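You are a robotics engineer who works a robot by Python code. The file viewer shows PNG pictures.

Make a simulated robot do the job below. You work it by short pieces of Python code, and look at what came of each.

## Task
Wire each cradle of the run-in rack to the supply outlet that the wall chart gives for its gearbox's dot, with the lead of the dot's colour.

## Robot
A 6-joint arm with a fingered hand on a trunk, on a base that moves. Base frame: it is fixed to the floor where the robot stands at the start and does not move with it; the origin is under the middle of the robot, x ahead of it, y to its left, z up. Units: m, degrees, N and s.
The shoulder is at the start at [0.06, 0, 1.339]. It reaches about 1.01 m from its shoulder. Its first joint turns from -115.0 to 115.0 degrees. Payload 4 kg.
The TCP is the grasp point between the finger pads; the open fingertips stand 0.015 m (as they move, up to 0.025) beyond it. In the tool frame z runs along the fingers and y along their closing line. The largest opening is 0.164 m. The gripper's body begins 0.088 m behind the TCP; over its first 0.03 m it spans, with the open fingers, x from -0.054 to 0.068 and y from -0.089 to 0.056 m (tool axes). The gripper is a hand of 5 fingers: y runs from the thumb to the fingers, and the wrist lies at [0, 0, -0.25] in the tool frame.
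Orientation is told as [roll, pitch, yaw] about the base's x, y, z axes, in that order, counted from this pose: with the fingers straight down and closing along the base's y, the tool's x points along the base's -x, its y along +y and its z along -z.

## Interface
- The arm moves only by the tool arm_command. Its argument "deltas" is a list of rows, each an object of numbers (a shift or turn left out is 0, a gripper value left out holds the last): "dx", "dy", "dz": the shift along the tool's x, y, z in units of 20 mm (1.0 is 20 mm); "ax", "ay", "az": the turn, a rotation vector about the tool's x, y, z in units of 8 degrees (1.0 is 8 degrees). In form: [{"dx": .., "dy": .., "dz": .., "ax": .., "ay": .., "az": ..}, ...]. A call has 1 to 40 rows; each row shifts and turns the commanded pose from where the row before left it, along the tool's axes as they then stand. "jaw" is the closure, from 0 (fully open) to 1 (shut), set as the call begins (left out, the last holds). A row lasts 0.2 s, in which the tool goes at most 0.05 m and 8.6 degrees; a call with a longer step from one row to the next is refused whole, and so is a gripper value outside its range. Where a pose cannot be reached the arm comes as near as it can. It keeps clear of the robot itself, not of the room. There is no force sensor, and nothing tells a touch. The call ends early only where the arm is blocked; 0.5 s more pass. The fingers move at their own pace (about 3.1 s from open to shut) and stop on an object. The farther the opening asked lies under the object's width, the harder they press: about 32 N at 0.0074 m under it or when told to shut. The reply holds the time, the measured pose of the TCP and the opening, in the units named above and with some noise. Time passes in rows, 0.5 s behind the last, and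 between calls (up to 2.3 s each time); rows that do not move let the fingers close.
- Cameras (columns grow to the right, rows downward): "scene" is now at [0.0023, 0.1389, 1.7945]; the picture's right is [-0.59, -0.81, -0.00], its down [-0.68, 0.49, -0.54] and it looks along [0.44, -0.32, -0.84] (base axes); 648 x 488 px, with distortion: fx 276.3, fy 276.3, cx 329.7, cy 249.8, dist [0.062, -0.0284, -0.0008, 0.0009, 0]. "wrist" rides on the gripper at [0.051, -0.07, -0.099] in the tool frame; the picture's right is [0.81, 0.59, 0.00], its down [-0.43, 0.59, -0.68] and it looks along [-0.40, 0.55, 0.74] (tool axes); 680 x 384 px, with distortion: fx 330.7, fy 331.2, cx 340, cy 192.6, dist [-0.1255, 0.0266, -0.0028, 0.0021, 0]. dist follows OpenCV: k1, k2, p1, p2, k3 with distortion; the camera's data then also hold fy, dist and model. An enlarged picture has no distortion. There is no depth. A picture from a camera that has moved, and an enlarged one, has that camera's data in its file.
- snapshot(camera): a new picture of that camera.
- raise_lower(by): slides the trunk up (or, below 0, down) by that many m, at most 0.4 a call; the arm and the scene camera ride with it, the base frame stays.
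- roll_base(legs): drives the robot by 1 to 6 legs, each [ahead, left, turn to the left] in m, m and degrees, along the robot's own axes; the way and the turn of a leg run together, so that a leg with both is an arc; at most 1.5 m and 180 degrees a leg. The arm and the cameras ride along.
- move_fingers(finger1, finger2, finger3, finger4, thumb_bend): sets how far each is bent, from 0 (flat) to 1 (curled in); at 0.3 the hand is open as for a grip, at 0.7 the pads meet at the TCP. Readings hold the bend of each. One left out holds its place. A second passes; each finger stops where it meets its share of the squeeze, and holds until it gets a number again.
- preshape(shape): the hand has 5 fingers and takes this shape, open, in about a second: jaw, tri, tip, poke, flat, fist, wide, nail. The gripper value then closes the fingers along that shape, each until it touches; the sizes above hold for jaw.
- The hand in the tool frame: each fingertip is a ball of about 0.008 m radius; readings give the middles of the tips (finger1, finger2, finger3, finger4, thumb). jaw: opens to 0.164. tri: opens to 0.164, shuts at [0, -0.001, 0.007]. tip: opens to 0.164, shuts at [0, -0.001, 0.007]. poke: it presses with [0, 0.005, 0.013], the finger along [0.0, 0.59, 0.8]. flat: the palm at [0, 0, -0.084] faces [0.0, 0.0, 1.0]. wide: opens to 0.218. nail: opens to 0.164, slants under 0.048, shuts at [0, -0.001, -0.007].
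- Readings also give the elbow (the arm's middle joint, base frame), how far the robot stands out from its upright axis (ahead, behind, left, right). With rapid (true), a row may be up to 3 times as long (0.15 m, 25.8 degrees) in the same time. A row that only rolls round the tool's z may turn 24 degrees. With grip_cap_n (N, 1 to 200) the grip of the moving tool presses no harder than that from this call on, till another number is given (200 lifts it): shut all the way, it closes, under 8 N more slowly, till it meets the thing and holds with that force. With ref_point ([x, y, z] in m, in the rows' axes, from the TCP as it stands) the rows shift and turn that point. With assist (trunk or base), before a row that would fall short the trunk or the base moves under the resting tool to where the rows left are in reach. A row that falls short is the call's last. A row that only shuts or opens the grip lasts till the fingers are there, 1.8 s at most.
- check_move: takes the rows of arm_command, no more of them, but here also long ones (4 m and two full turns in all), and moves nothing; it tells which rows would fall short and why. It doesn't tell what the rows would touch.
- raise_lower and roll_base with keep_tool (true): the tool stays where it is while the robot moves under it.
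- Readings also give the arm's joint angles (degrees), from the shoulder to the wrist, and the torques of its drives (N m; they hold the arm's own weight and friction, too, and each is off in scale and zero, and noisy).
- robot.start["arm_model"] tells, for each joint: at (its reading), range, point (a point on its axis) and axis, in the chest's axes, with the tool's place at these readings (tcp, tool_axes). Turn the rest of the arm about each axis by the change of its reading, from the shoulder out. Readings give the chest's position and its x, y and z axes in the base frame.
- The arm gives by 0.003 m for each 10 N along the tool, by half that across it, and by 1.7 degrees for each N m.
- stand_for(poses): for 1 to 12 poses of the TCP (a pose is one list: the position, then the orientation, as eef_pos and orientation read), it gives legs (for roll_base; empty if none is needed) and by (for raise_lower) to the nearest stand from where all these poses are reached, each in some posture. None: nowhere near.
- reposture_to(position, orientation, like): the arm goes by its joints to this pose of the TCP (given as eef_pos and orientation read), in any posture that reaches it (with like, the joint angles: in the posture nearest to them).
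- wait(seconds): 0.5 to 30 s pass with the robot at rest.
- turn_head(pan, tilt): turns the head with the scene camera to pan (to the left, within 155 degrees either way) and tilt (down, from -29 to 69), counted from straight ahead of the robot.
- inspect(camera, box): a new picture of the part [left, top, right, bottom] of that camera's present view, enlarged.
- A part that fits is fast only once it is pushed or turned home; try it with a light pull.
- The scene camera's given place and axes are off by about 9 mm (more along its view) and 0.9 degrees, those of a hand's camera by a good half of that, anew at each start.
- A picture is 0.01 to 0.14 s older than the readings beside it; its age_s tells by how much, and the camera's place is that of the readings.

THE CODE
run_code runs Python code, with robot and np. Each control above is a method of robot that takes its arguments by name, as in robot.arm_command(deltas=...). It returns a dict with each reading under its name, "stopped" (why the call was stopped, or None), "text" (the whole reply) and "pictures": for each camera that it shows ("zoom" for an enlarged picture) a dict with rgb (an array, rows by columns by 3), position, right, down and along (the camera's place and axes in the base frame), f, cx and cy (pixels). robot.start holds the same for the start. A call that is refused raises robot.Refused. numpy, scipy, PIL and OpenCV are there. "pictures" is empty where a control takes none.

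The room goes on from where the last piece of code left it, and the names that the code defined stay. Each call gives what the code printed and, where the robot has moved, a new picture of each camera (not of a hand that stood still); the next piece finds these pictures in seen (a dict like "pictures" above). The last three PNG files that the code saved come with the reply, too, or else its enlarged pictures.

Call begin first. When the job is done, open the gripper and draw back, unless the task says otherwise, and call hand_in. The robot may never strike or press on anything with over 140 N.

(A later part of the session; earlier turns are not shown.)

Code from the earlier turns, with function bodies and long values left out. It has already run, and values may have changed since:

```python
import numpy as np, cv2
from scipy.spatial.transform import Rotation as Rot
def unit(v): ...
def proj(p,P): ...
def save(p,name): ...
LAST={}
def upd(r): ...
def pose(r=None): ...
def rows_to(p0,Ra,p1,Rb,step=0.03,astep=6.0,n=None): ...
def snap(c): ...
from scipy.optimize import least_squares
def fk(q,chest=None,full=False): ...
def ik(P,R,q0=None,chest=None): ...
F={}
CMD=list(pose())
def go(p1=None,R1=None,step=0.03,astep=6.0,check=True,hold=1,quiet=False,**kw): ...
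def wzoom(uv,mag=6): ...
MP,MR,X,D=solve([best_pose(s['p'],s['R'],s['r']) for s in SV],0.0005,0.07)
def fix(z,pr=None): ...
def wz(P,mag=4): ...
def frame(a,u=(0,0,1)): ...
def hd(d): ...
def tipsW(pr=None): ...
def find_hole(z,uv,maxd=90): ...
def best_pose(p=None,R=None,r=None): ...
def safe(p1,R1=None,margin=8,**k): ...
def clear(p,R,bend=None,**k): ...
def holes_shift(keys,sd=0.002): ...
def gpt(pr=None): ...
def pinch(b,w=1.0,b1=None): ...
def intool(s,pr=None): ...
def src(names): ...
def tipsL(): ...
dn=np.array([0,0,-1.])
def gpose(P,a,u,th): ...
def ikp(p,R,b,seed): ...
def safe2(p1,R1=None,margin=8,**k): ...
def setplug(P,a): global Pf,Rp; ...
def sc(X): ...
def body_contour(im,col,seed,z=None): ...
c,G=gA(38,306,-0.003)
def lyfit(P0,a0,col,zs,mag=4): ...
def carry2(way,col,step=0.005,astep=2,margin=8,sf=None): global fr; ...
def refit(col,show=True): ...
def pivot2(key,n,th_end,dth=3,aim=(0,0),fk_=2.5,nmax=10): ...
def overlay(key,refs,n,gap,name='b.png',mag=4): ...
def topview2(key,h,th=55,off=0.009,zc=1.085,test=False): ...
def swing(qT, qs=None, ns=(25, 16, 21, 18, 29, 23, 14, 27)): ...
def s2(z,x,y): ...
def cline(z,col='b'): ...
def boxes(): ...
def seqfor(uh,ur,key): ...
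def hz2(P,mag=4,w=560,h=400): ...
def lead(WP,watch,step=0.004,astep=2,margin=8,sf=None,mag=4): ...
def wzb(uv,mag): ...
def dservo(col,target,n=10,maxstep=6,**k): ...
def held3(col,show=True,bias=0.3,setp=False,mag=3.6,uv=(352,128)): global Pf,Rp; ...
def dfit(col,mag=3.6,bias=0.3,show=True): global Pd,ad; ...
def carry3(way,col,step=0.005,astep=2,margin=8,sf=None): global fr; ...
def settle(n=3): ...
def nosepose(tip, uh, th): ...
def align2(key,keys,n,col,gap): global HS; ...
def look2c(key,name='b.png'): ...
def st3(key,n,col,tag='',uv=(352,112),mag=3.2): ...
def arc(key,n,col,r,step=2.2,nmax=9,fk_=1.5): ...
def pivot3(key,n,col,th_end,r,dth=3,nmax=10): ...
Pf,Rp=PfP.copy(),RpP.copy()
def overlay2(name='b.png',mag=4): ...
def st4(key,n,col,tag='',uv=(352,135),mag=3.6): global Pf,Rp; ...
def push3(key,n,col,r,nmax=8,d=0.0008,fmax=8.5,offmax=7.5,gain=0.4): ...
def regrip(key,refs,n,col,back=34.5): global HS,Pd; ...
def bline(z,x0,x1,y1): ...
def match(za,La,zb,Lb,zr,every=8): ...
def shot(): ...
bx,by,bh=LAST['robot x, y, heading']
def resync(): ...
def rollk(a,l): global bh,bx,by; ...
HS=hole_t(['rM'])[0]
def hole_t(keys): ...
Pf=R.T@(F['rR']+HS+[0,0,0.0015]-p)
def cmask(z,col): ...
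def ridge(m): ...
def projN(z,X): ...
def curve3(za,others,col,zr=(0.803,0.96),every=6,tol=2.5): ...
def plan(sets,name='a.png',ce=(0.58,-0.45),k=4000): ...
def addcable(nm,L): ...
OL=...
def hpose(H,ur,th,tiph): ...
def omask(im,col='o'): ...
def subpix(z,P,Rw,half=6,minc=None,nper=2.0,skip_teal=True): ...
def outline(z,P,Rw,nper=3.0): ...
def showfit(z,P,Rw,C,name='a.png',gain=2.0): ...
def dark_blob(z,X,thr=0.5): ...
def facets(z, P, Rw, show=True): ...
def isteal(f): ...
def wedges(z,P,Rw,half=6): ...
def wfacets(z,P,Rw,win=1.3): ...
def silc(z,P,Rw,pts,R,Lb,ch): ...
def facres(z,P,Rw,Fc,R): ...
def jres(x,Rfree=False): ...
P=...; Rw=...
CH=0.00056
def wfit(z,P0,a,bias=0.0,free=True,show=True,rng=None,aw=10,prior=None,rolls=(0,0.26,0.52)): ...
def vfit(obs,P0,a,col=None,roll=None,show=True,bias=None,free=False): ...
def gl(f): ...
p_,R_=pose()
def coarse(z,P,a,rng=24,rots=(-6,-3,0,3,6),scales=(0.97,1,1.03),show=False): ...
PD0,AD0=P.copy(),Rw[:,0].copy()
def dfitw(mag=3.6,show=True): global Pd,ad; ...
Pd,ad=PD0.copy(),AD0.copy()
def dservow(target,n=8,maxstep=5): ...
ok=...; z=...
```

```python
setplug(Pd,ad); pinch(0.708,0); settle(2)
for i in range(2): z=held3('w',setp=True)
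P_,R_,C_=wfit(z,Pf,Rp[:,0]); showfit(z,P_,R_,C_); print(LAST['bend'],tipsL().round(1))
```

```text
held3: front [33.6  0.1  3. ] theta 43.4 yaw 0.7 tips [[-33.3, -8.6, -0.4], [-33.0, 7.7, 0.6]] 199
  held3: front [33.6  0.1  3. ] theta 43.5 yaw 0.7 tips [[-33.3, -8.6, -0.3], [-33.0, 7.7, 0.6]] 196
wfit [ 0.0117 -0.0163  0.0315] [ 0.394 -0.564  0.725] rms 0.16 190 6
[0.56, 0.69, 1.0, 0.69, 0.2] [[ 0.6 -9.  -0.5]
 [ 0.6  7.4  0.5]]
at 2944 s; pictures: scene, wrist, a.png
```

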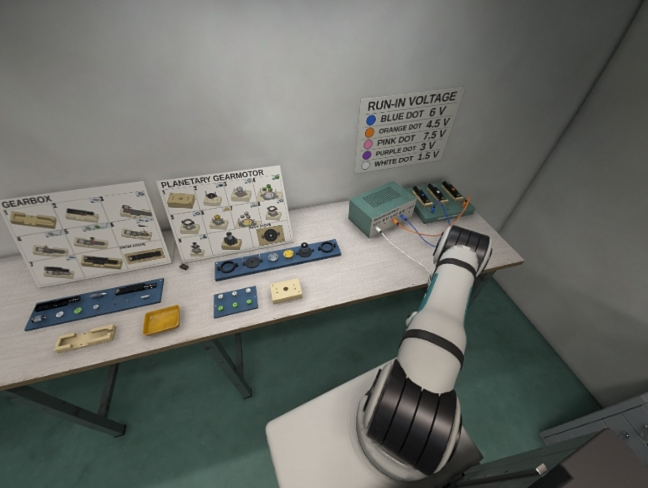

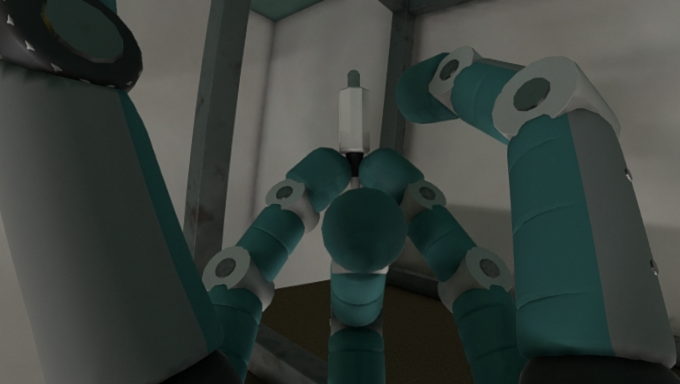

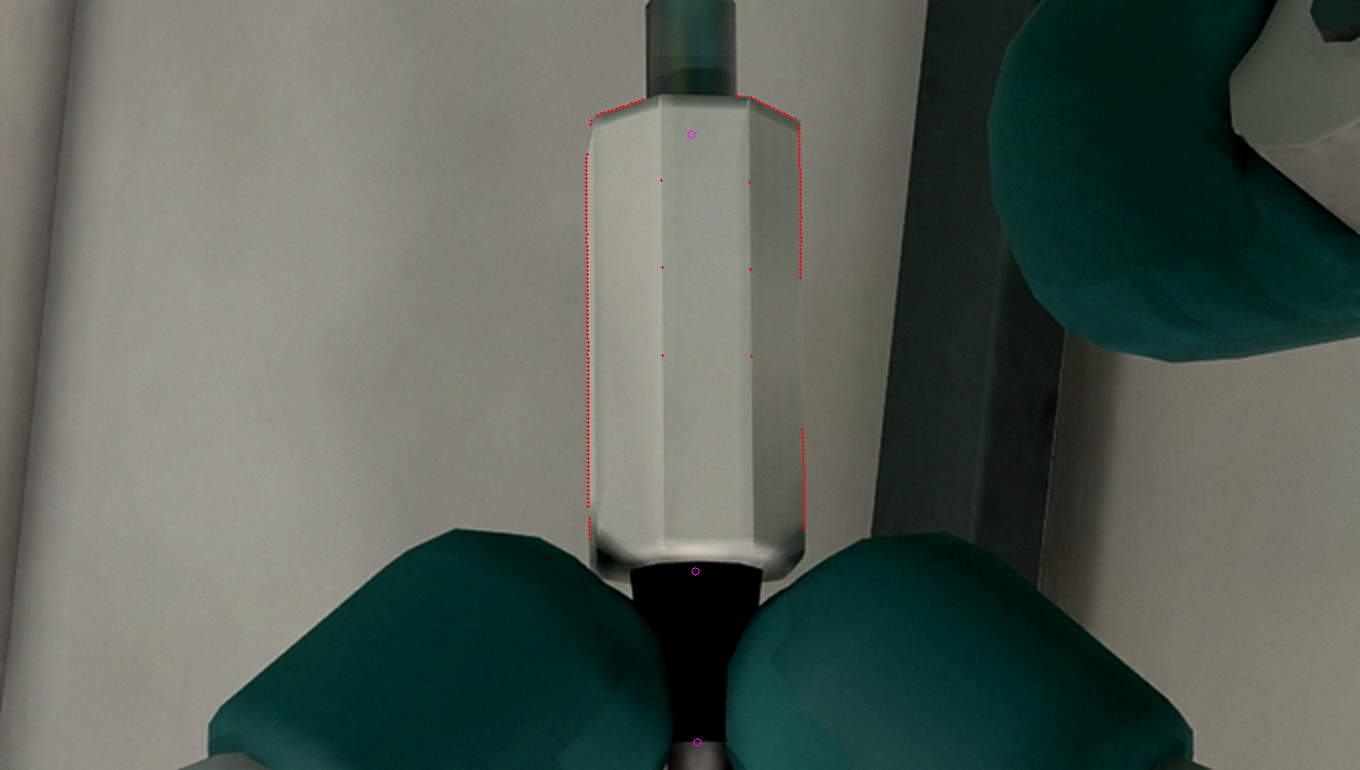

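```python
def heldw(setp=True,show=True,mag=3.6,uv=(352,128),tol=0.004):
    global Pf,Rp
    z=intool(fix(wzoom(uv,mag)))
    try: P,Rw,C=wfit(z,Pf,Rp[:,0],show=False)
    except Exception as e: print('  fit failed',e); z['ok']=False; return z
    a=Rw[:,0]; T=np.array(LAST['fingertips'])[[1,3]]; v=(T-P)@frame(a,G[:,2])*1000; z['fit']=(P,Rw,C)
    z['ok']=len(C[0][1])>120 and np.linalg.norm(P-a*0.032-Pf+Rp[:,0]*0.032)<tol
    if show: print('  heldw: theta',np.degrees(np.arccos(a[2])).round(1),'yaw',np.degrees(np.arcsin(a@G[:,1])).round(1),'tips',v.round(1).tolist(),len(C[0][1]),z['ok'])
    if setp and z['ok']: Pf,Rp=P,frame(a,G[:,2])
    return z
def carry4(way,watch,step=0.005,astep=2,margin=8,sf=None,mag=3,stop=True):
    fa=[];fb=[]
    for w in way:
        (sf or safe2)(*w,step=step,astep=astep,hold=1,margin=margin,quiet=True); z_=heldw(); print('    ',gpt().round(3),LAST['joint angles'])
        fa.append(cv2.resize(np.clip(snap('wrist')['rgb'][:,100:638]*1.3,0,255).astype(np.uint8),(560,400))); fb.append(hz2(watch,mag))
        if stop and not z_['ok']: print('CHECK HOLD'); break
    save(np.vstack([np.hstack(fa[-3:]),np.hstack(fb[-3:])]),'a.png')
carry4([gpose([0.315,-0.18,0.63],dn,hd(126),43),gpose([0.28,-0.18,0.71],dn,hd(124),42),gpose([0.265,-0.20,0.80],dn,hd(122),40)],[0.38,-0.2,0.78],step=0.007)
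```

```text
heldw: theta 42.3 yaw 1.3 tips [[-33.4, -8.6, -0.2], [-33.0, 7.8, 0.7]] 233 True
     [ 0.315 -0.18   0.63 ] [57.0, 71.1, 0.0, 116.2, -2.4, -50.5, -37.1]
  heldw: theta 44.7 yaw 1.3 tips [[-33.5, -8.6, -0.6], [-33.0, 7.8, 0.3]] 236 True
     [ 0.28 -0.18  0.71] [61.1, 56.8, 0.0, 128.6, -4.4, -47.6, -37.1]
  heldw: theta 49.0 yaw 1.4 tips [[-33.4, -8.6, -0.6], [-32.8, 7.8, 0.3]] 235 True
     [ 0.265 -0.2    0.8  ] [63.9, 39.1, 0.0, 134.8, -6.7, -33.9, -35.5]
at 2952 s; pictures: scene, wrist, a.png
```

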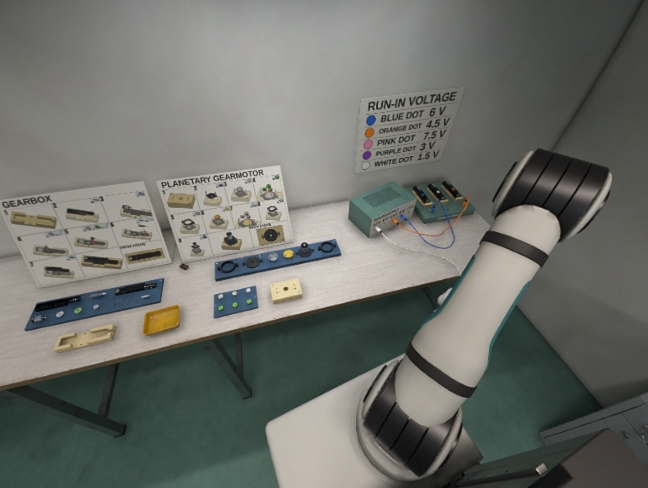

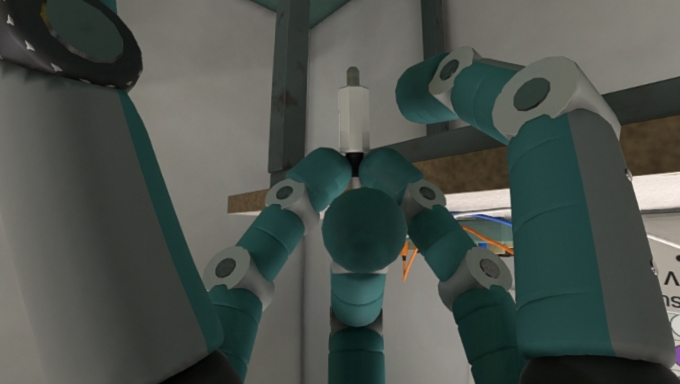

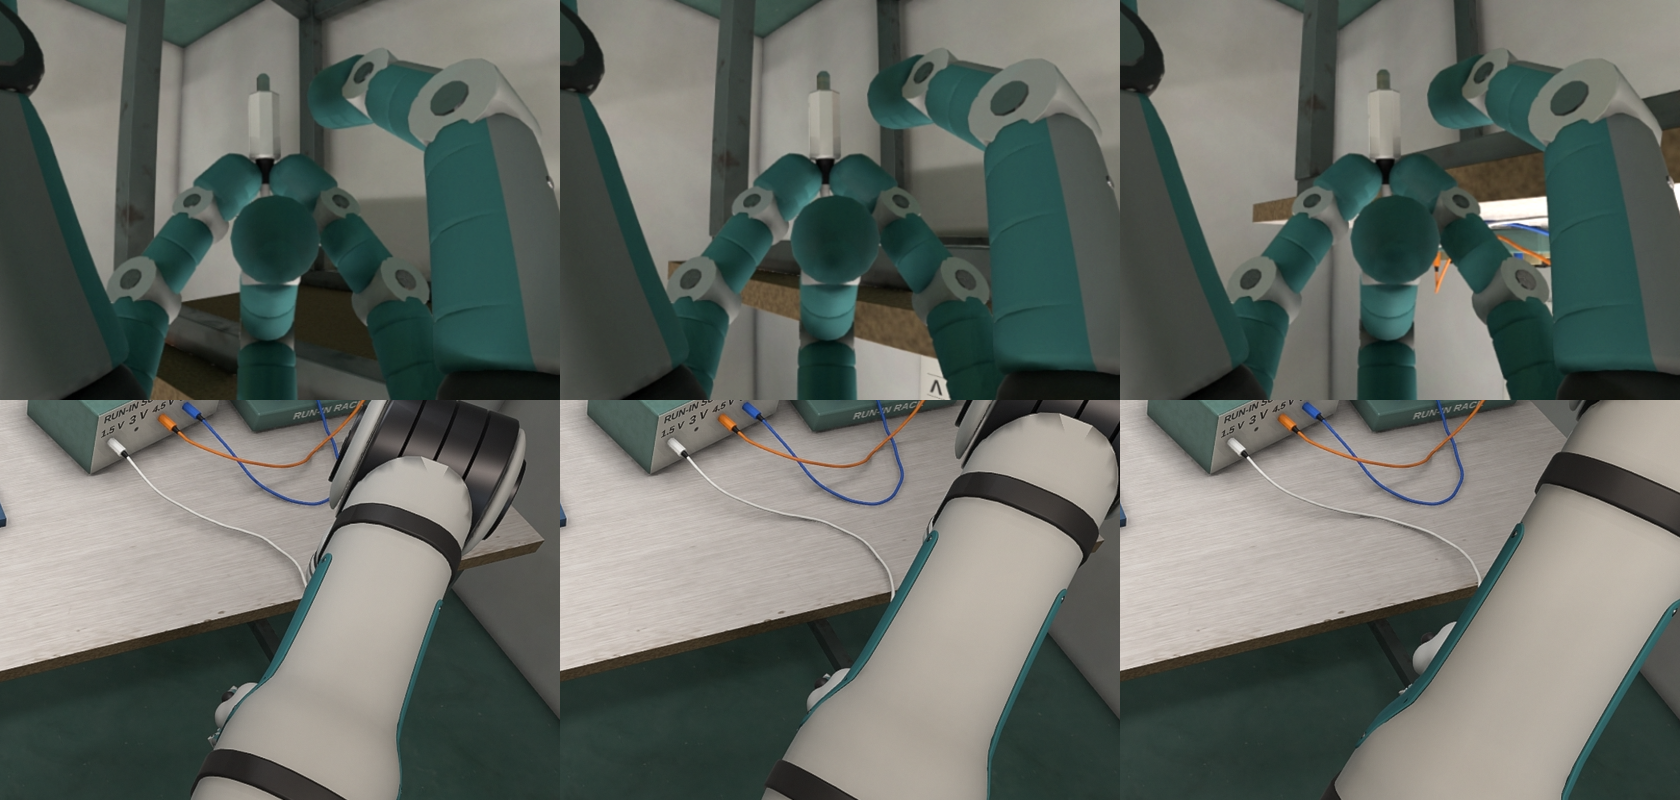

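```python
carry4([gpose([0.27,-0.23,0.885],dn,hd(121),36)],[0.38,-0.25,0.85],step=0.007)
qT,e=ik(*gpose([0.31,-0.30,0.94],dn,hd(120),12),np.array([58,25,0,115,0,25,-36.])); print(qT.round(1),e)
swing(qT); settle(1); z=heldw(); save(hz2([0.42,-0.27,0.85],3,640,480),'b.png')
```

```text
heldw: theta 51.2 yaw 1.9 tips [[-33.5, -8.6, -0.3], [-32.8, 7.8, 0.5]] 254 True
     [ 0.27  -0.23   0.885] [64.4, 24.6, 0.0, 132.3, -12.8, -13.3, -28.6]
[ 63.3  32.5   0.   97.8   1.2  37.7 -40.3] 0.0
[ 65.2  25.2   0.  131.9   0.  -13.4 -25.1] [ 65.2  32.5   0.   97.8   0.   37.7 -40.3] (88.2, 'bench', 'f1.3.00')
[ 65.2  25.2   0.  131.9   0.  -13.4 -25.1] [ 65.2  32.5   0.   97.8   0.   37.7 -40.3] (88.2, 'bench', 'f1.3.00')
[ 65.2  25.2   0.  131.9   0.  -13.4 -25.1] [ 65.2  32.5   0.   97.8   0.   37.7 -40.3] (88.2, 'bench', 'f1.3.00')
[ 65.2  25.2   0.  131.9   0.  -13.4 -25.1] [ 65.2  32.5   0.   97.8   0.   37.7 -40.3] (88.2, 'bench', 'f1.3.00')
[ 65.2  25.2   0.  131.9   0.  -13.4 -25.1] [ 65.2  32.5   0.   97.8   0.   37.7 -40.3] (88.2, 'bench', 'f1.3.00')
[ 65.2  25.2   0.  131.9   0.  -13.4 -25.1] [ 65.2  32.5   0.   97.8   0.   37.7 -40.3] (88.2, 'bench', 'f1.3.00')
[64.8, 24.6, 0.0, 125.1, 11.6, -0.5, -40.6] [-23.9  55.  -40.5] [-15.2 -11.5 -10.2]
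  heldw: theta 50.3 yaw 2.3 tips [[-33.6, -8.6, -0.4], [-32.8, 7.8, 0.4]] 253 True
at 2959 s; pictures: scene, wrist, a.png, b.png
```

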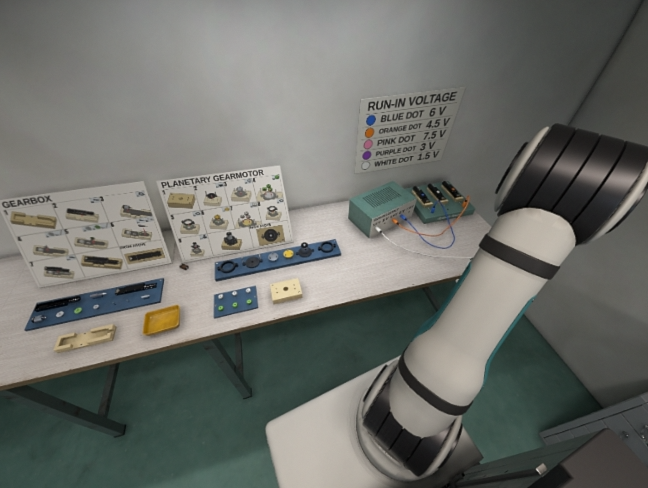

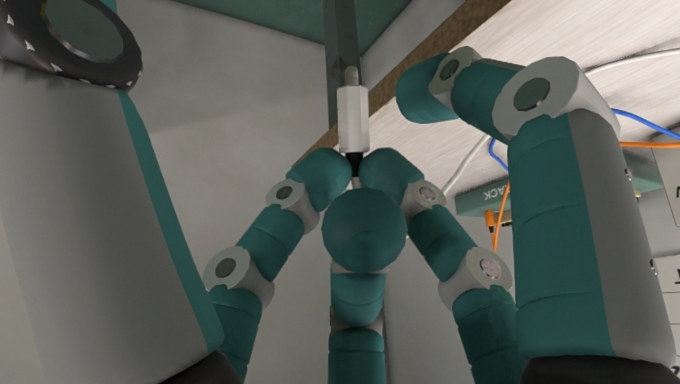

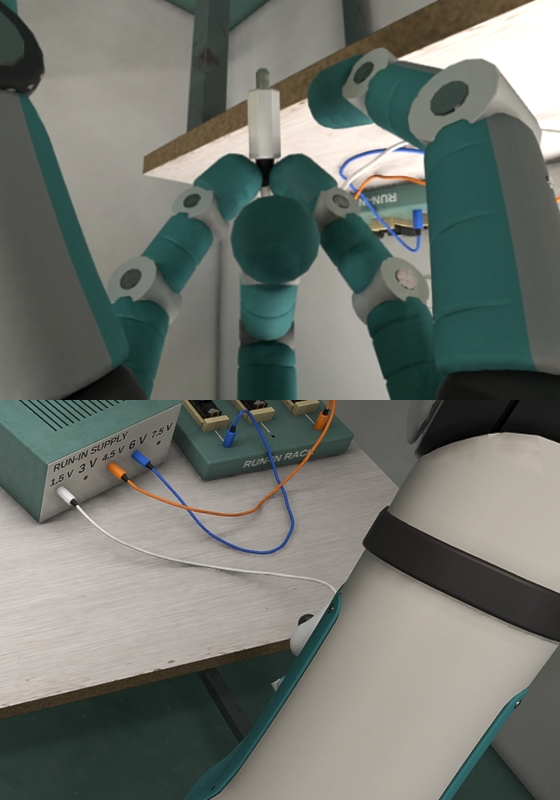

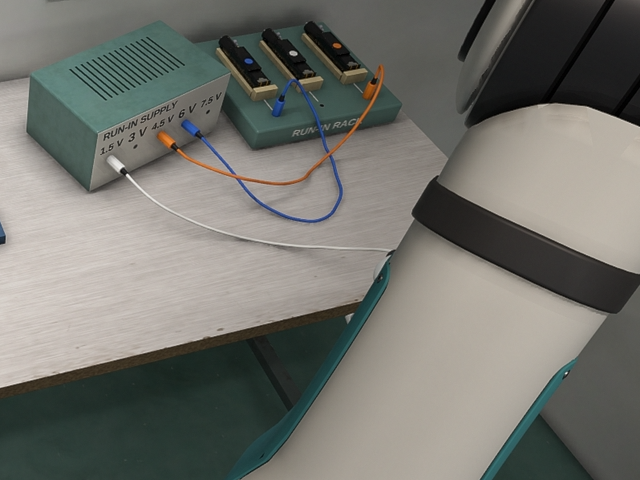

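```python
print(LAST['stopped'],LAST['joint angles'],gpt(),gpt(pose())); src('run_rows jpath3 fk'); print(LAST['text'][:600])
resync(); print(gpt(),LAST['joint angles'],ik(CMD[0],CMD[1]))
```

```text
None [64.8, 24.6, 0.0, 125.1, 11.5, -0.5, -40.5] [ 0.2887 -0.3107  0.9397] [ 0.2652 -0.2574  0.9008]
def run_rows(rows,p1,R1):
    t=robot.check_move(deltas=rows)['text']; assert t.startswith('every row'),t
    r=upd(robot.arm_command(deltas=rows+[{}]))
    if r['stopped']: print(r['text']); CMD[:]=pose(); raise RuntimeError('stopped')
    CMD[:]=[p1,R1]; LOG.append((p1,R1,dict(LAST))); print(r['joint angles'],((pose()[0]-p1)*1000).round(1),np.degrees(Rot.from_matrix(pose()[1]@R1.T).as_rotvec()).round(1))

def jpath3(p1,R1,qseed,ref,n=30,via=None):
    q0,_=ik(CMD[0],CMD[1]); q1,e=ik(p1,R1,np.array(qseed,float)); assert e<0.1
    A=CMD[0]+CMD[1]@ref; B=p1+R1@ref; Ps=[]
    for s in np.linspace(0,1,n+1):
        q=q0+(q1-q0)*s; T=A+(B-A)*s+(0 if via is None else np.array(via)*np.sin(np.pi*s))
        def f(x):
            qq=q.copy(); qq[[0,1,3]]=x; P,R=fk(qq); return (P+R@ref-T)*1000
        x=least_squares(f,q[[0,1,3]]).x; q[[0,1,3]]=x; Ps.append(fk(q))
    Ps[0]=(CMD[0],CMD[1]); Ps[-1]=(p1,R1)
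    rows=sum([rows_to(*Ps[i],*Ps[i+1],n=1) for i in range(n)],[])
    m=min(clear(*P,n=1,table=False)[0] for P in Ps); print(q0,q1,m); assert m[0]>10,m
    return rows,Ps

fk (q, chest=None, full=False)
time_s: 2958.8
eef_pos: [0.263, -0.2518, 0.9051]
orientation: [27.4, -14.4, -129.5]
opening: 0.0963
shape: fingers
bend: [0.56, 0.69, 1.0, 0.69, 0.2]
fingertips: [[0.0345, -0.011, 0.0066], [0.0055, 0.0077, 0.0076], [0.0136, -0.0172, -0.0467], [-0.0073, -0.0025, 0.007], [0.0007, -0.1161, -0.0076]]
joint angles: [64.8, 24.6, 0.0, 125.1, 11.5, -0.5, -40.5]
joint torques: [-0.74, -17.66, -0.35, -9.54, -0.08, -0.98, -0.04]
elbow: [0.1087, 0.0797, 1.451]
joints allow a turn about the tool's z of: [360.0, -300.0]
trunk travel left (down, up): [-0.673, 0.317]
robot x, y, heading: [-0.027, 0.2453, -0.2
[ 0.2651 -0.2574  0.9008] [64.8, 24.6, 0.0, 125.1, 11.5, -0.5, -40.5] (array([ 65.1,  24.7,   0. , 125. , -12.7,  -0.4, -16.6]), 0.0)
at 2962 s; pictures: scene, wrist
```

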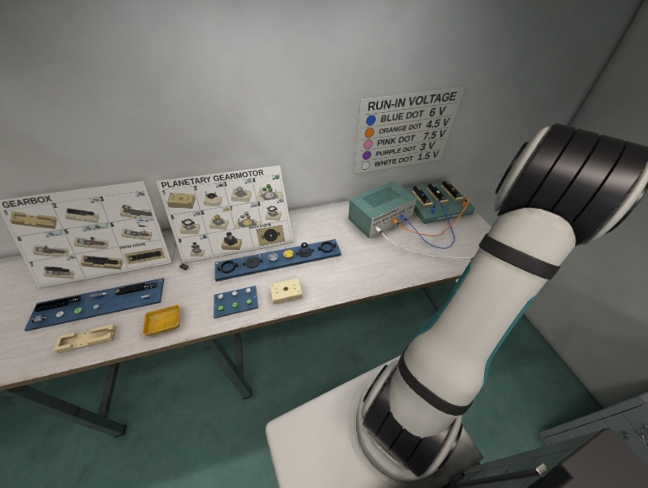

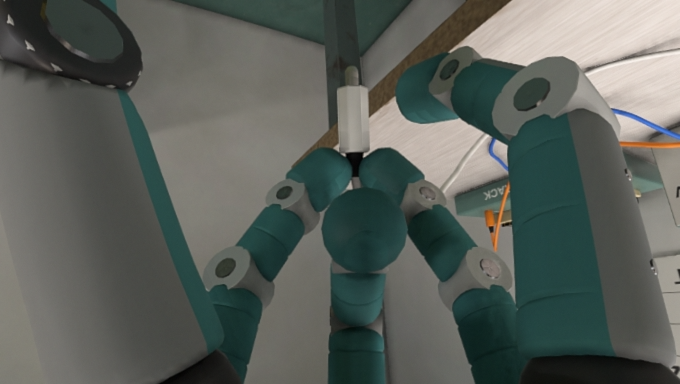

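```python
qa=np.array(LAST['joint angles'],float); qb=qa.copy(); qb[[1,3,5]]=[26.5,112,20]
done=False
for n in (5,4,6,3,8):
    Ps=[fk(qa+(qb-qa)*s) for s in np.linspace(0,1,n+1)]; rows=sum([rows_to(*Ps[i],*Ps[i+1],n=1) for i in range(n)],[])
    try: t=robot.check_move(deltas=rows)['text']
    except Exception as e: t=str(e)
    print(n,t[:100],gpt(Ps[-1]).round(3),min(clear(*P_,n=1,table=False)[0] for P_ in Ps),[round(np.linalg.norm([r_.get(k_,0) for k_ in ('dx','dy','dz')])*20) for r_ in rows])
    if t.startswith('every row'): done=True; break
if done:
    r_=upd(robot.arm_command(deltas=rows+[{}])); print(r_['stopped'],r_['joint angles']); resync(); print(gpt()); z=heldw()
```

```text
5 every row is in reach
fingertips at the last pose, as now bent (base frame): [[0.307, -0.243, 0.92], [ 0.298 -0.279  0.93 ] (94.3, 'bench', 'f1.3.00') [10, 10, 10, 10, 10]
None [64.6, 26.3, 0.0, 112.1, 11.2, 20.3, -40.0]
[ 0.297  -0.2775  0.9286]
  heldw: theta 49.5 yaw 2.3 tips [[-33.6, -8.5, -0.4], [-32.8, 7.9, 0.4]] 237 True
at 2967 s; pictures: scene, wrist, 5693_zoom.png
```

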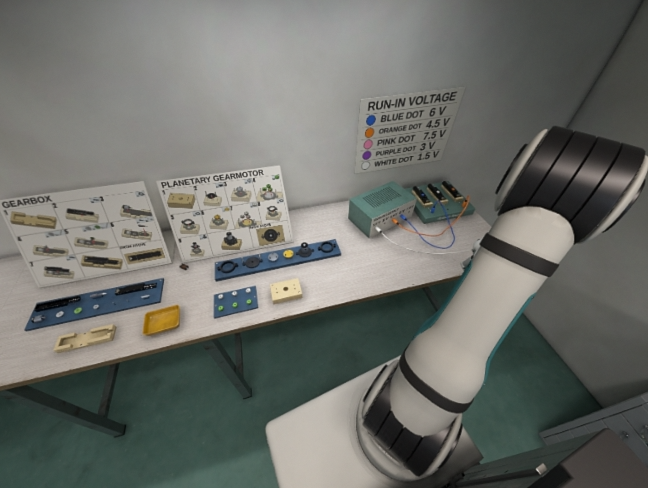

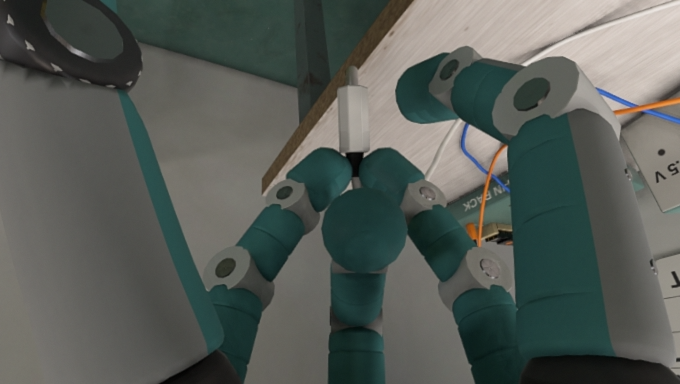

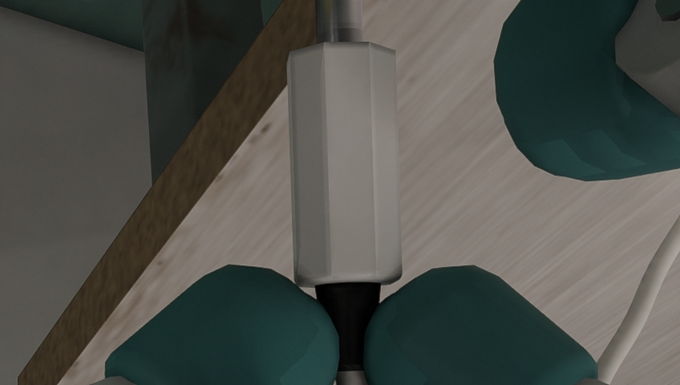

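```python
carry4([gpose([0.33,-0.31,0.96],dn,hd(125),16),gpose([0.38,-0.33,1.0],dn,hd(132),18)],[0.47,-0.27,0.87],step=0.007,sf=safe,stop=False)
rollk(0.0,-0.30); z=heldw(); save(hz2([0.50,-0.30,0.88],3,640,480),'b.png')
```

```text
heldw: theta 49.7 yaw 2.3 tips [[-33.7, -8.5, -0.3], [-32.8, 7.9, 0.5]] 245 True
     [ 0.33 -0.31  0.96] [62.7, 31.2, 0.0, 96.8, 3.6, 36.3, -46.6]
  heldw: theta 50.5 yaw 2.3 tips [[-33.7, -8.5, -0.4], [-32.9, 7.9, 0.4]] 240 True
     [ 0.38 -0.33  1.  ] [60.2, 33.0, 0.0, 87.9, 5.6, 41.5, -51.9]
None
-0.0286 -0.0592 -0.0 [ 0.3802 -0.3325  1.0035] [36.5, 0.9, 0.0, 132.8, -6.8, 28.8, -19.1]
  heldw: theta 50.9 yaw 2.4 tips [[-33.6, -8.4, -0.4], [-32.8, 7.9, 0.4]] 254 True
at 2981 s; pictures: scene, wrist, a.png, b.png
```

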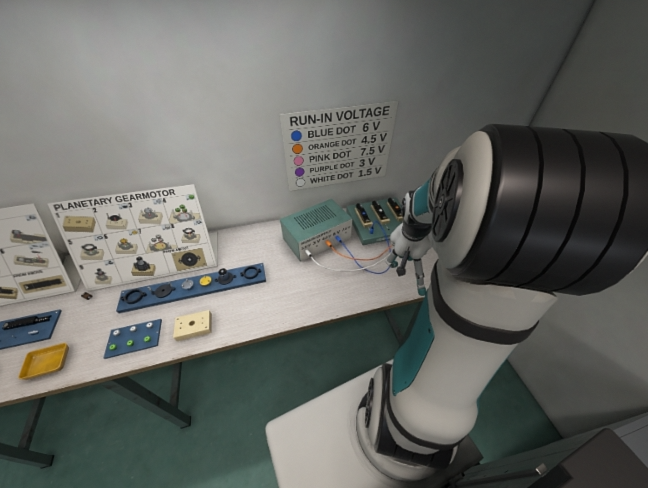

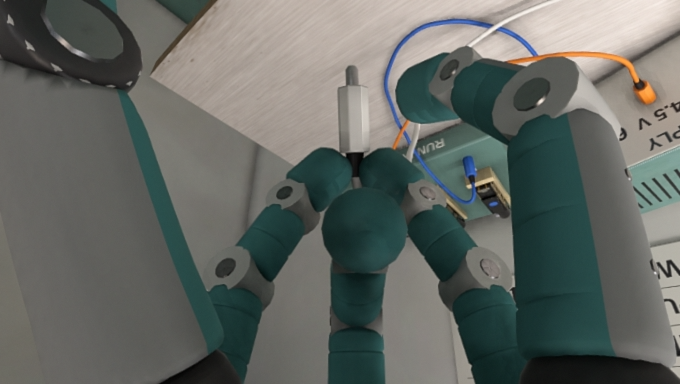

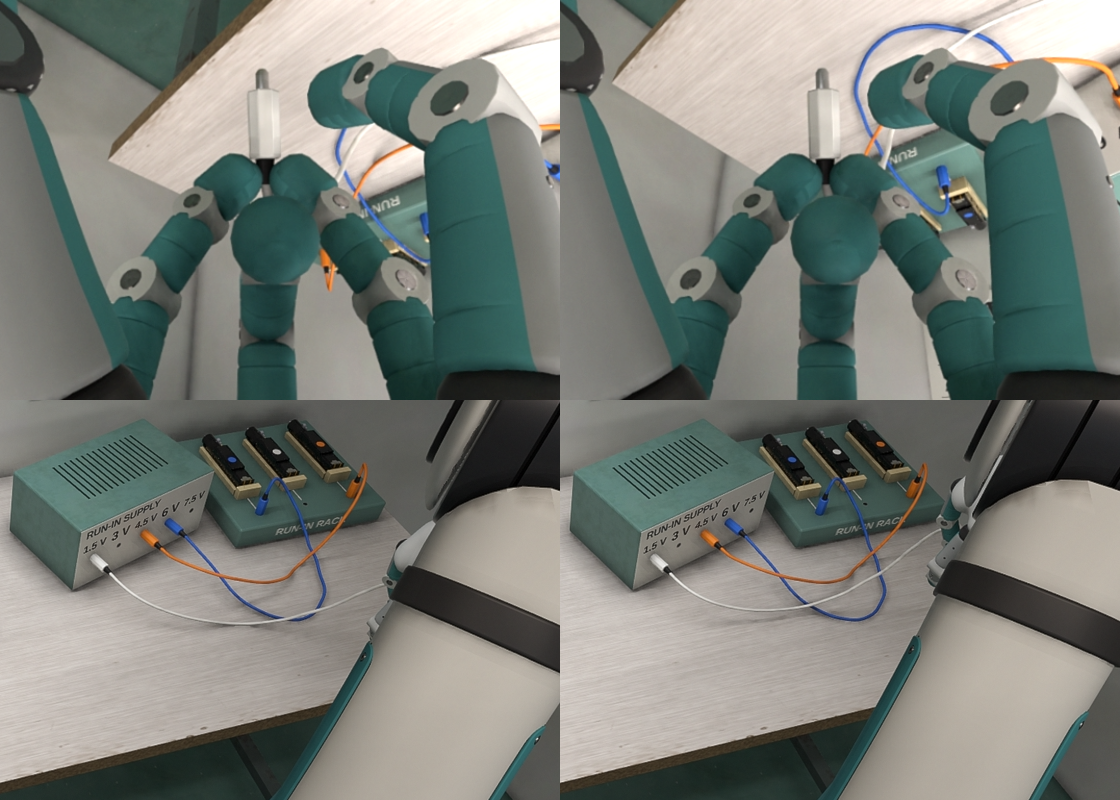

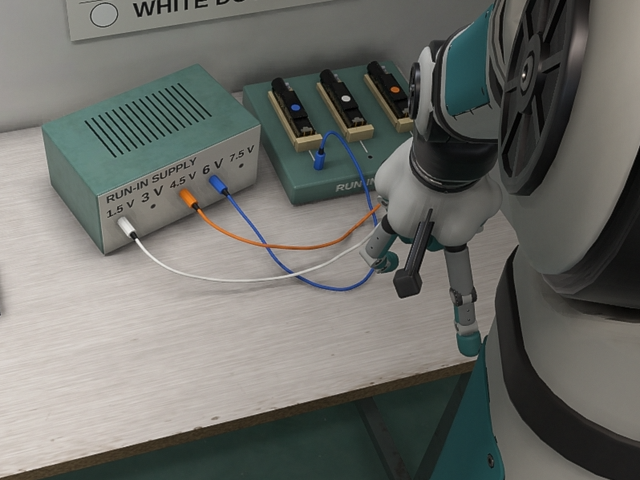

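```python
carry4([gpose([0.46,-0.39,1.0],dn,hd(150),22),gpose([0.53,-0.44,0.995],dn,hd(162),24)],[0.55,-0.33,0.88],step=0.007,sf=safe,stop=False)
print(ikp(CMD[0],CMD[1],(bx,by,bh,-0.15),LAST['joint angles']))
r_=upd(robot.raise_lower(by=-0.15,keep_tool=True)); print(r_['stopped']); resync(); print(gpt(),LAST['chest position'],LAST['joint angles']); z=heldw(); save(hz2([0.56,-0.33,0.88],3,640,480),'b.png')
```

```text
heldw: theta 52.0 yaw 2.3 tips [[-33.6, -8.4, -0.4], [-32.7, 7.9, 0.3]] 245 True
     [ 0.46 -0.39  1.  ] [39.7, 13.5, 0.0, 118.8, 8.8, 26.3, -53.0]
  heldw: theta 51.4 yaw 2.6 tips [[-33.6, -8.4, -0.8], [-32.7, 7.9, -0.0]] 259 True
     [ 0.53  -0.44   0.995] [41.6, 25.5, 0.0, 102.4, 18.4, 31.2, -73.5]
([42, 16, 0, 94, 12, 49, -66], 0.0)
None
[ 0.529  -0.4421  0.9948] [-0.0278, -0.0578, 0.9947] [41.6, 15.9, 0.0, 93.1, 12.4, 49.5, -65.8]
  heldw: theta 51.4 yaw 2.5 tips [[-33.6, -8.4, -0.8], [-32.6, 7.9, -0.0]] 256 True
at 2995 s; pictures: scene, wrist, a.png, b.png
```

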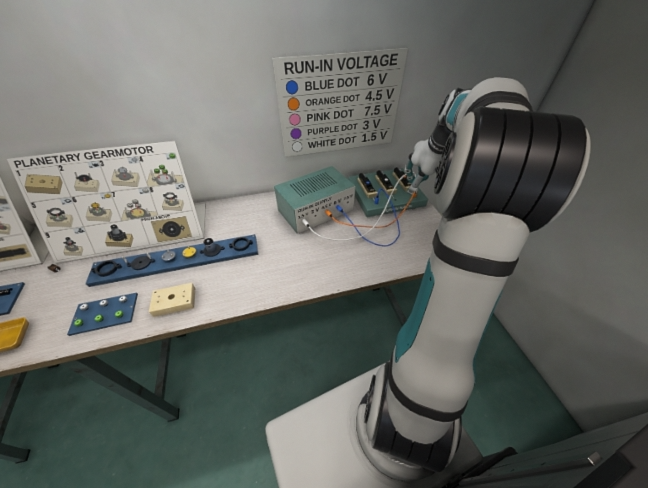

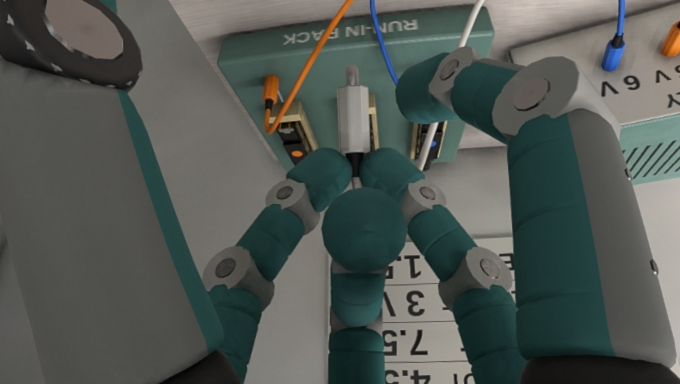

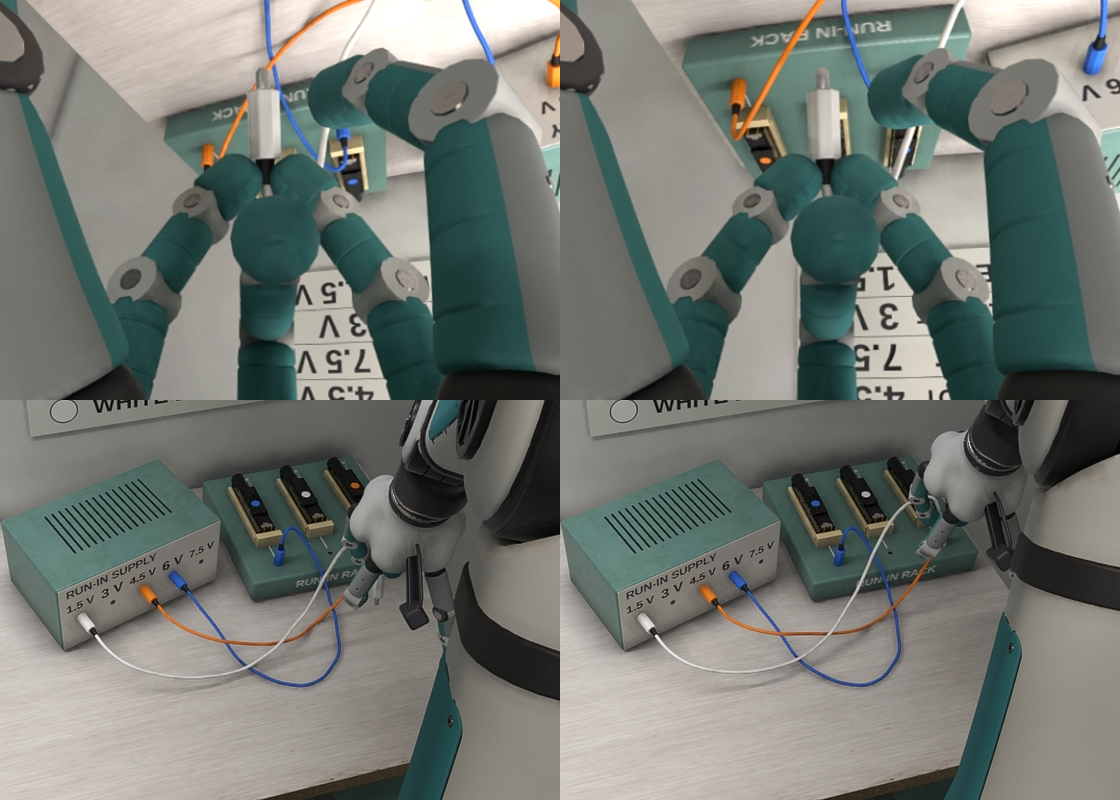

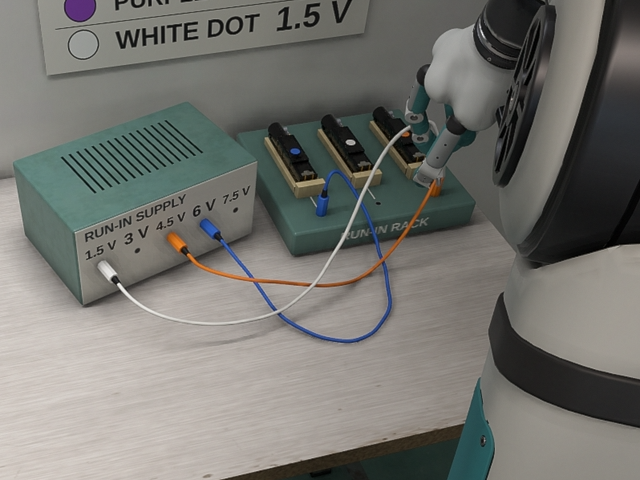

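```python
HR=F['rM'].copy()
for ur in (168,176,184):
    for th in (36,40,44):
        p,R=nosepose(HR-[0,0,0.001],ur,th); cam=p+R@MP
        # how near the orange cable comes to the sight lines to the hole and to the plug's neck
        dd=[]
        for tgt in (HR,HR+[0,0,0.035]):
            u_=unit(tgt-cam); Q=np.vstack([np.linspace(OL[i],OL[i+1],10) for i in range(len(OL)-1)])-cam; dd.append(round(np.linalg.norm(Q-np.outer(Q@u_,u_),axis=1).min()*1000))
        print(ur,th,ikp(p,R,(bx,by,bh,0),LAST['joint angles']),clear(p,R,n=3),dd)
```

```text
168 36 ([40, 35, 0, 87, 33, 30, -88], 0.0) [(2.9, 'bc5', 'f1.2.75'), (4.1, 'bc4', 'f1.2.75'), (12.6, 'bc6', 'f1.2.50')] [15, 24]
168 40 ([40, 33, 0, 91, 44, 26, -99], 0.0) [(2.6, 'bc5', 'f1.2.75'), (4.7, 'bc4', 'f1.2.75'), (10.6, 'bc6', 'f1.2.50')] [12, 21]
168 44 ([41, 32, 0, 94, 57, 24, -113], 0.0) [(2.2, 'bc5', 'f1.2.75'), (5.6, 'bc4', 'f1.2.75'), (8.6, 'bc6', 'f1.2.50')] [9, 18]
176 36 ([41, 36, 0, 84, 38, 36, -100], 0.0) [(6.1, 'bc5', 'f1.2.75'), (7.9, 'bc4', 'f1.3.00'), (13.1, 'bc6', 'f1.2.75')] [8, 17]
176 40 ([42, 35, 0, 88, 47, 33, -109], 0.0) [(6.0, 'bc5', 'f1.2.75'), (8.5, 'bc4', 'f1.3.00'), (11.5, 'bc6', 'f1.2.75')] [4, 14]
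176 44 ([43, 34, 0, 91, 58, 31, -120], 0.0) [(5.8, 'bc5', 'f1.2.75'), (9.3, 'bc4', 'f1.3.00'), (10.1, 'bc6', 'f1.2.75')] [1, 11]
184 36 ([43, 38, 0, 81, 40, 42, -108], 0.0) [(8.9, 'bc5', 'f1.3.00'), (11.1, 'bc4', 'f1.3.00'), (13.1, 'rack', 'f1.3.00')] [1, 10]
184 40 ([44, 37, 0, 84, 48, 40, -116], 0.0) [(9.0, 'bc5', 'f1.3.00'), (12.0, 'bc4', 'f1.3.00'), (12.1, 'rack', 'f1.3.00')] [3, 7]
184 44 ([45, 36, 0, 87, 56, 39, -125], 0.0) [(9.0, 'bc5', 'f1.3.00'), (10.9, 'rack', 'f1.3.00'), (12.0, 'bc6', 'f1.2.75')] [7, 3]
at 2995 s; pictures: none, as the robot has not moved
```

```python
UR=172
carry4([nosepose(HR+[-0.02,0,0.095],UR,34),nosepose(HR+[0,0,0.05],UR,38)],[0.6,-0.36,0.88],step=0.005,sf=safe,stop=False,mag=3.5)
safe(*nosepose(HR+[0,0,0.018],UR,39),step=0.004,astep=2,hold=2,margin=2,quiet=True); settle(2); z=heldw(); look2c('rM'); save(hz2([0.6,-0.36,0.88],3.5,640,480),'c.png')
```

```text
heldw: theta 51.9 yaw 2.8 tips [[-33.7, -8.4, -0.3], [-32.7, 7.9, 0.4]] 255 True
     [ 0.624 -0.47   0.976] [41.3, 28.3, 0.0, 81.6, 26.9, 43.9, -84.9]
  heldw: theta 51.1 yaw 2.1 tips [[-33.5, -8.4, -0.5], [-32.7, 7.9, 0.3]] 245 True
     [ 0.641 -0.47   0.932] [40.9, 31.3, 0.0, 84.8, 35.2, 36.1, -93.0]
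  heldw: theta 50.7 yaw 2.2 tips [[-33.5, -8.4, -0.3], [-32.7, 7.9, 0.5]] 252 True
at 3005 s; pictures: scene, wrist, a.png, b.png, c.png
```

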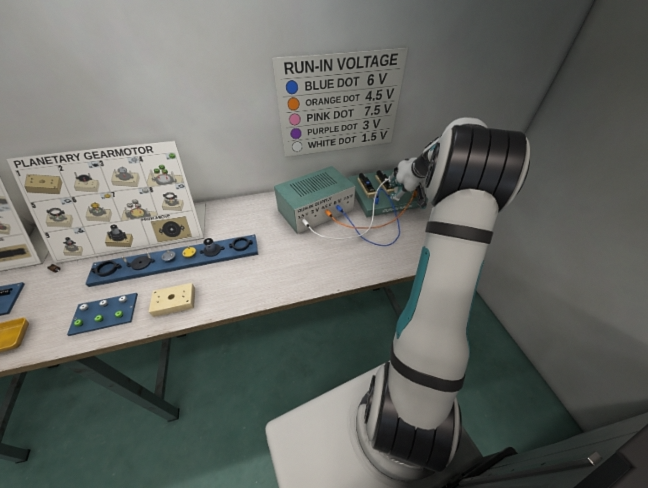

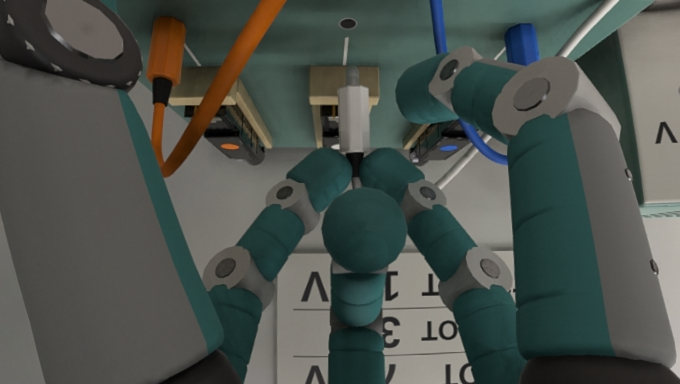

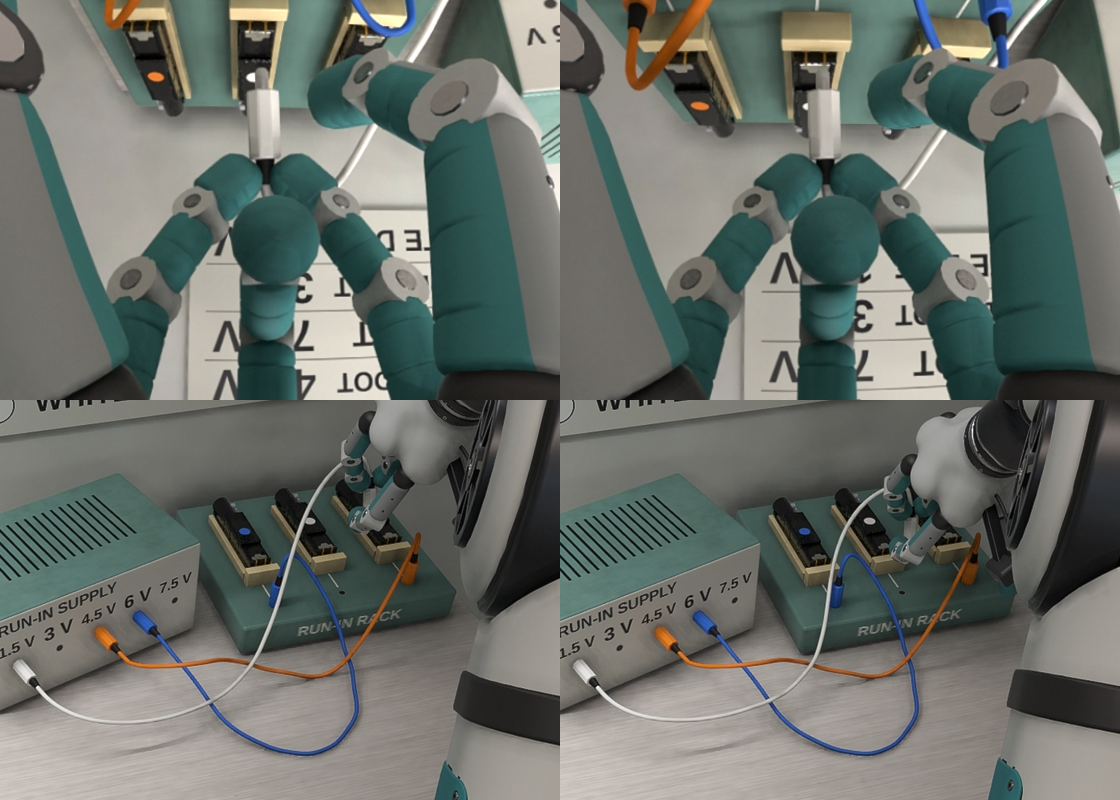

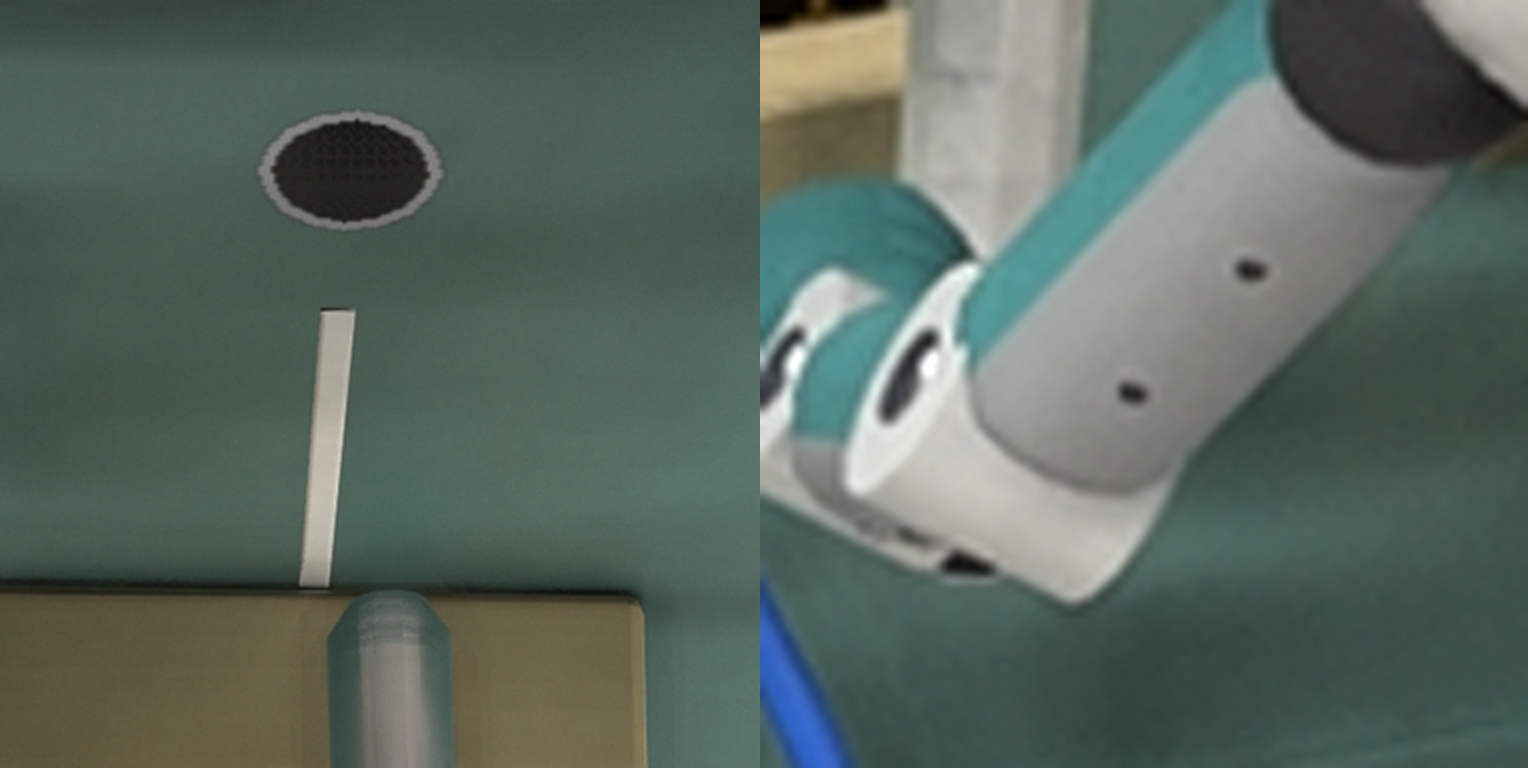

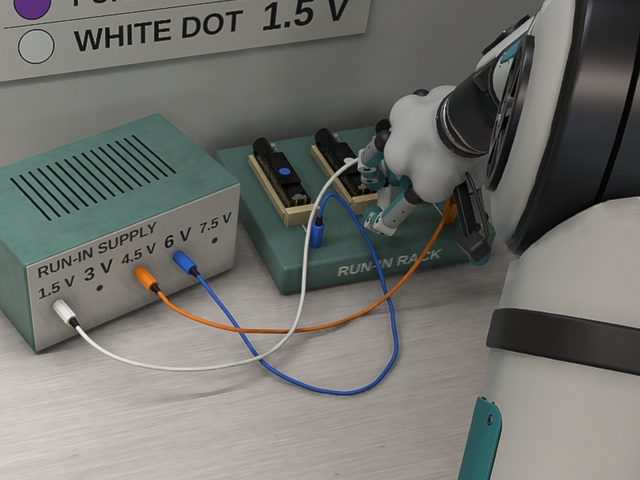

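```python
def ref_shift(hole=True,sd=0.0015,show=True,prior=None):
    pr=best_pose(); w=fix(snap('wrist'),pr); t0=HS.copy() if prior is None else prior; ob=[]; H=F['rR']
    if hole:
        z=fix(wzoom(proj(w,F['rM']),6),pr); b=find_hole(z,proj(z,F['rM']+t0),70)
        if b: ob.append((z,b[1],F['rM']))
    zo=fix(wzoom(proj(w,H+[0,0,0.012]),4),pr); B=frame(dn,[1,0,0])
    def mk(x): return H+x[:3]/1000,B@Rot.from_rotvec([0,x[4],x[5]]).as_matrix()@Rot.from_rotvec([x[3],0,0]).as_matrix()
    def res(x,C): return np.r_[np.concatenate([(proj(z,X+x[:3]/1000)-uv)/0.12 for z,uv,X in ob]+[np.zeros(0)]),silc(zo,*mk(x),C,0.0065,0.026,CH)*0.5,(x[:3]/1000-t0)/sd,x[4:]/0.01]
    C=body_contour(zo['rgb'],'o',proj(zo,H+[0,0,0.013]))[0]; best=None
    for r0 in (0,.2,.4,.6):
        s=least_squares(res,np.r_[t0*1000,r0,0,0],args=(C,),x_scale=[1,1,1,.1,.02,.02],loss='soft_l1',max_nfev=30)
        if best is None or s.cost<best.cost: best=s
    x=best.x; C0=subpix(zo,*mk(x))
    for th in (2,1.2,0.8):
        C=C0[np.abs(silc(zo,*mk(x),C0,0.0065,0.026,CH))<th]; s=least_squares(res,x,args=(C,),x_scale=[1,1,1,.1,.02,.02],max_nfev=30); x=s.x
    if show: print('  refs: shift',x[:3].round(2),'tilt',np.degrees(x[4:]).round(1),'holes',len(ob),'pts',len(C),'rms',np.sqrt(np.mean(silc(zo,*mk(x),C,0.0065,0.026,CH)**2)).round(2),'ring',None if not ob else np.round(b[2],1))
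    zo['fit']=(*mk(x),[(zo,C)]); return x[:3]/1000,zo
HS=np.array([-0.0003,0.0005,-0.0008])
for i in range(2): t,zo=ref_shift()
t1=holes_shift(['rM']); t2,_=ref_shift(hole=False)
showfit(zo,*zo['fit'],gain=1.6)
```

```text
refs: shift [-1.35  0.13  0.39] tilt [-0.6 -0.4] holes 1 pts 204 rms 0.33 ring [57.4 88.6]
  refs: shift [-1.35  0.13  0.38] tilt [-0.5 -0.3] holes 1 pts 203 rms 0.32 ring [57.4 88.6]
n 1 shift [-0.28  0.01 -0.39] res [0. 0.] sd [1.61 0.18 1.17]
  refs: shift [-0.81 -0.35 -0.58] tilt [-0.2 -0.2] holes 0 pts 241 rms 0.24 ring None
at 3005 s; pictures: a.png
```

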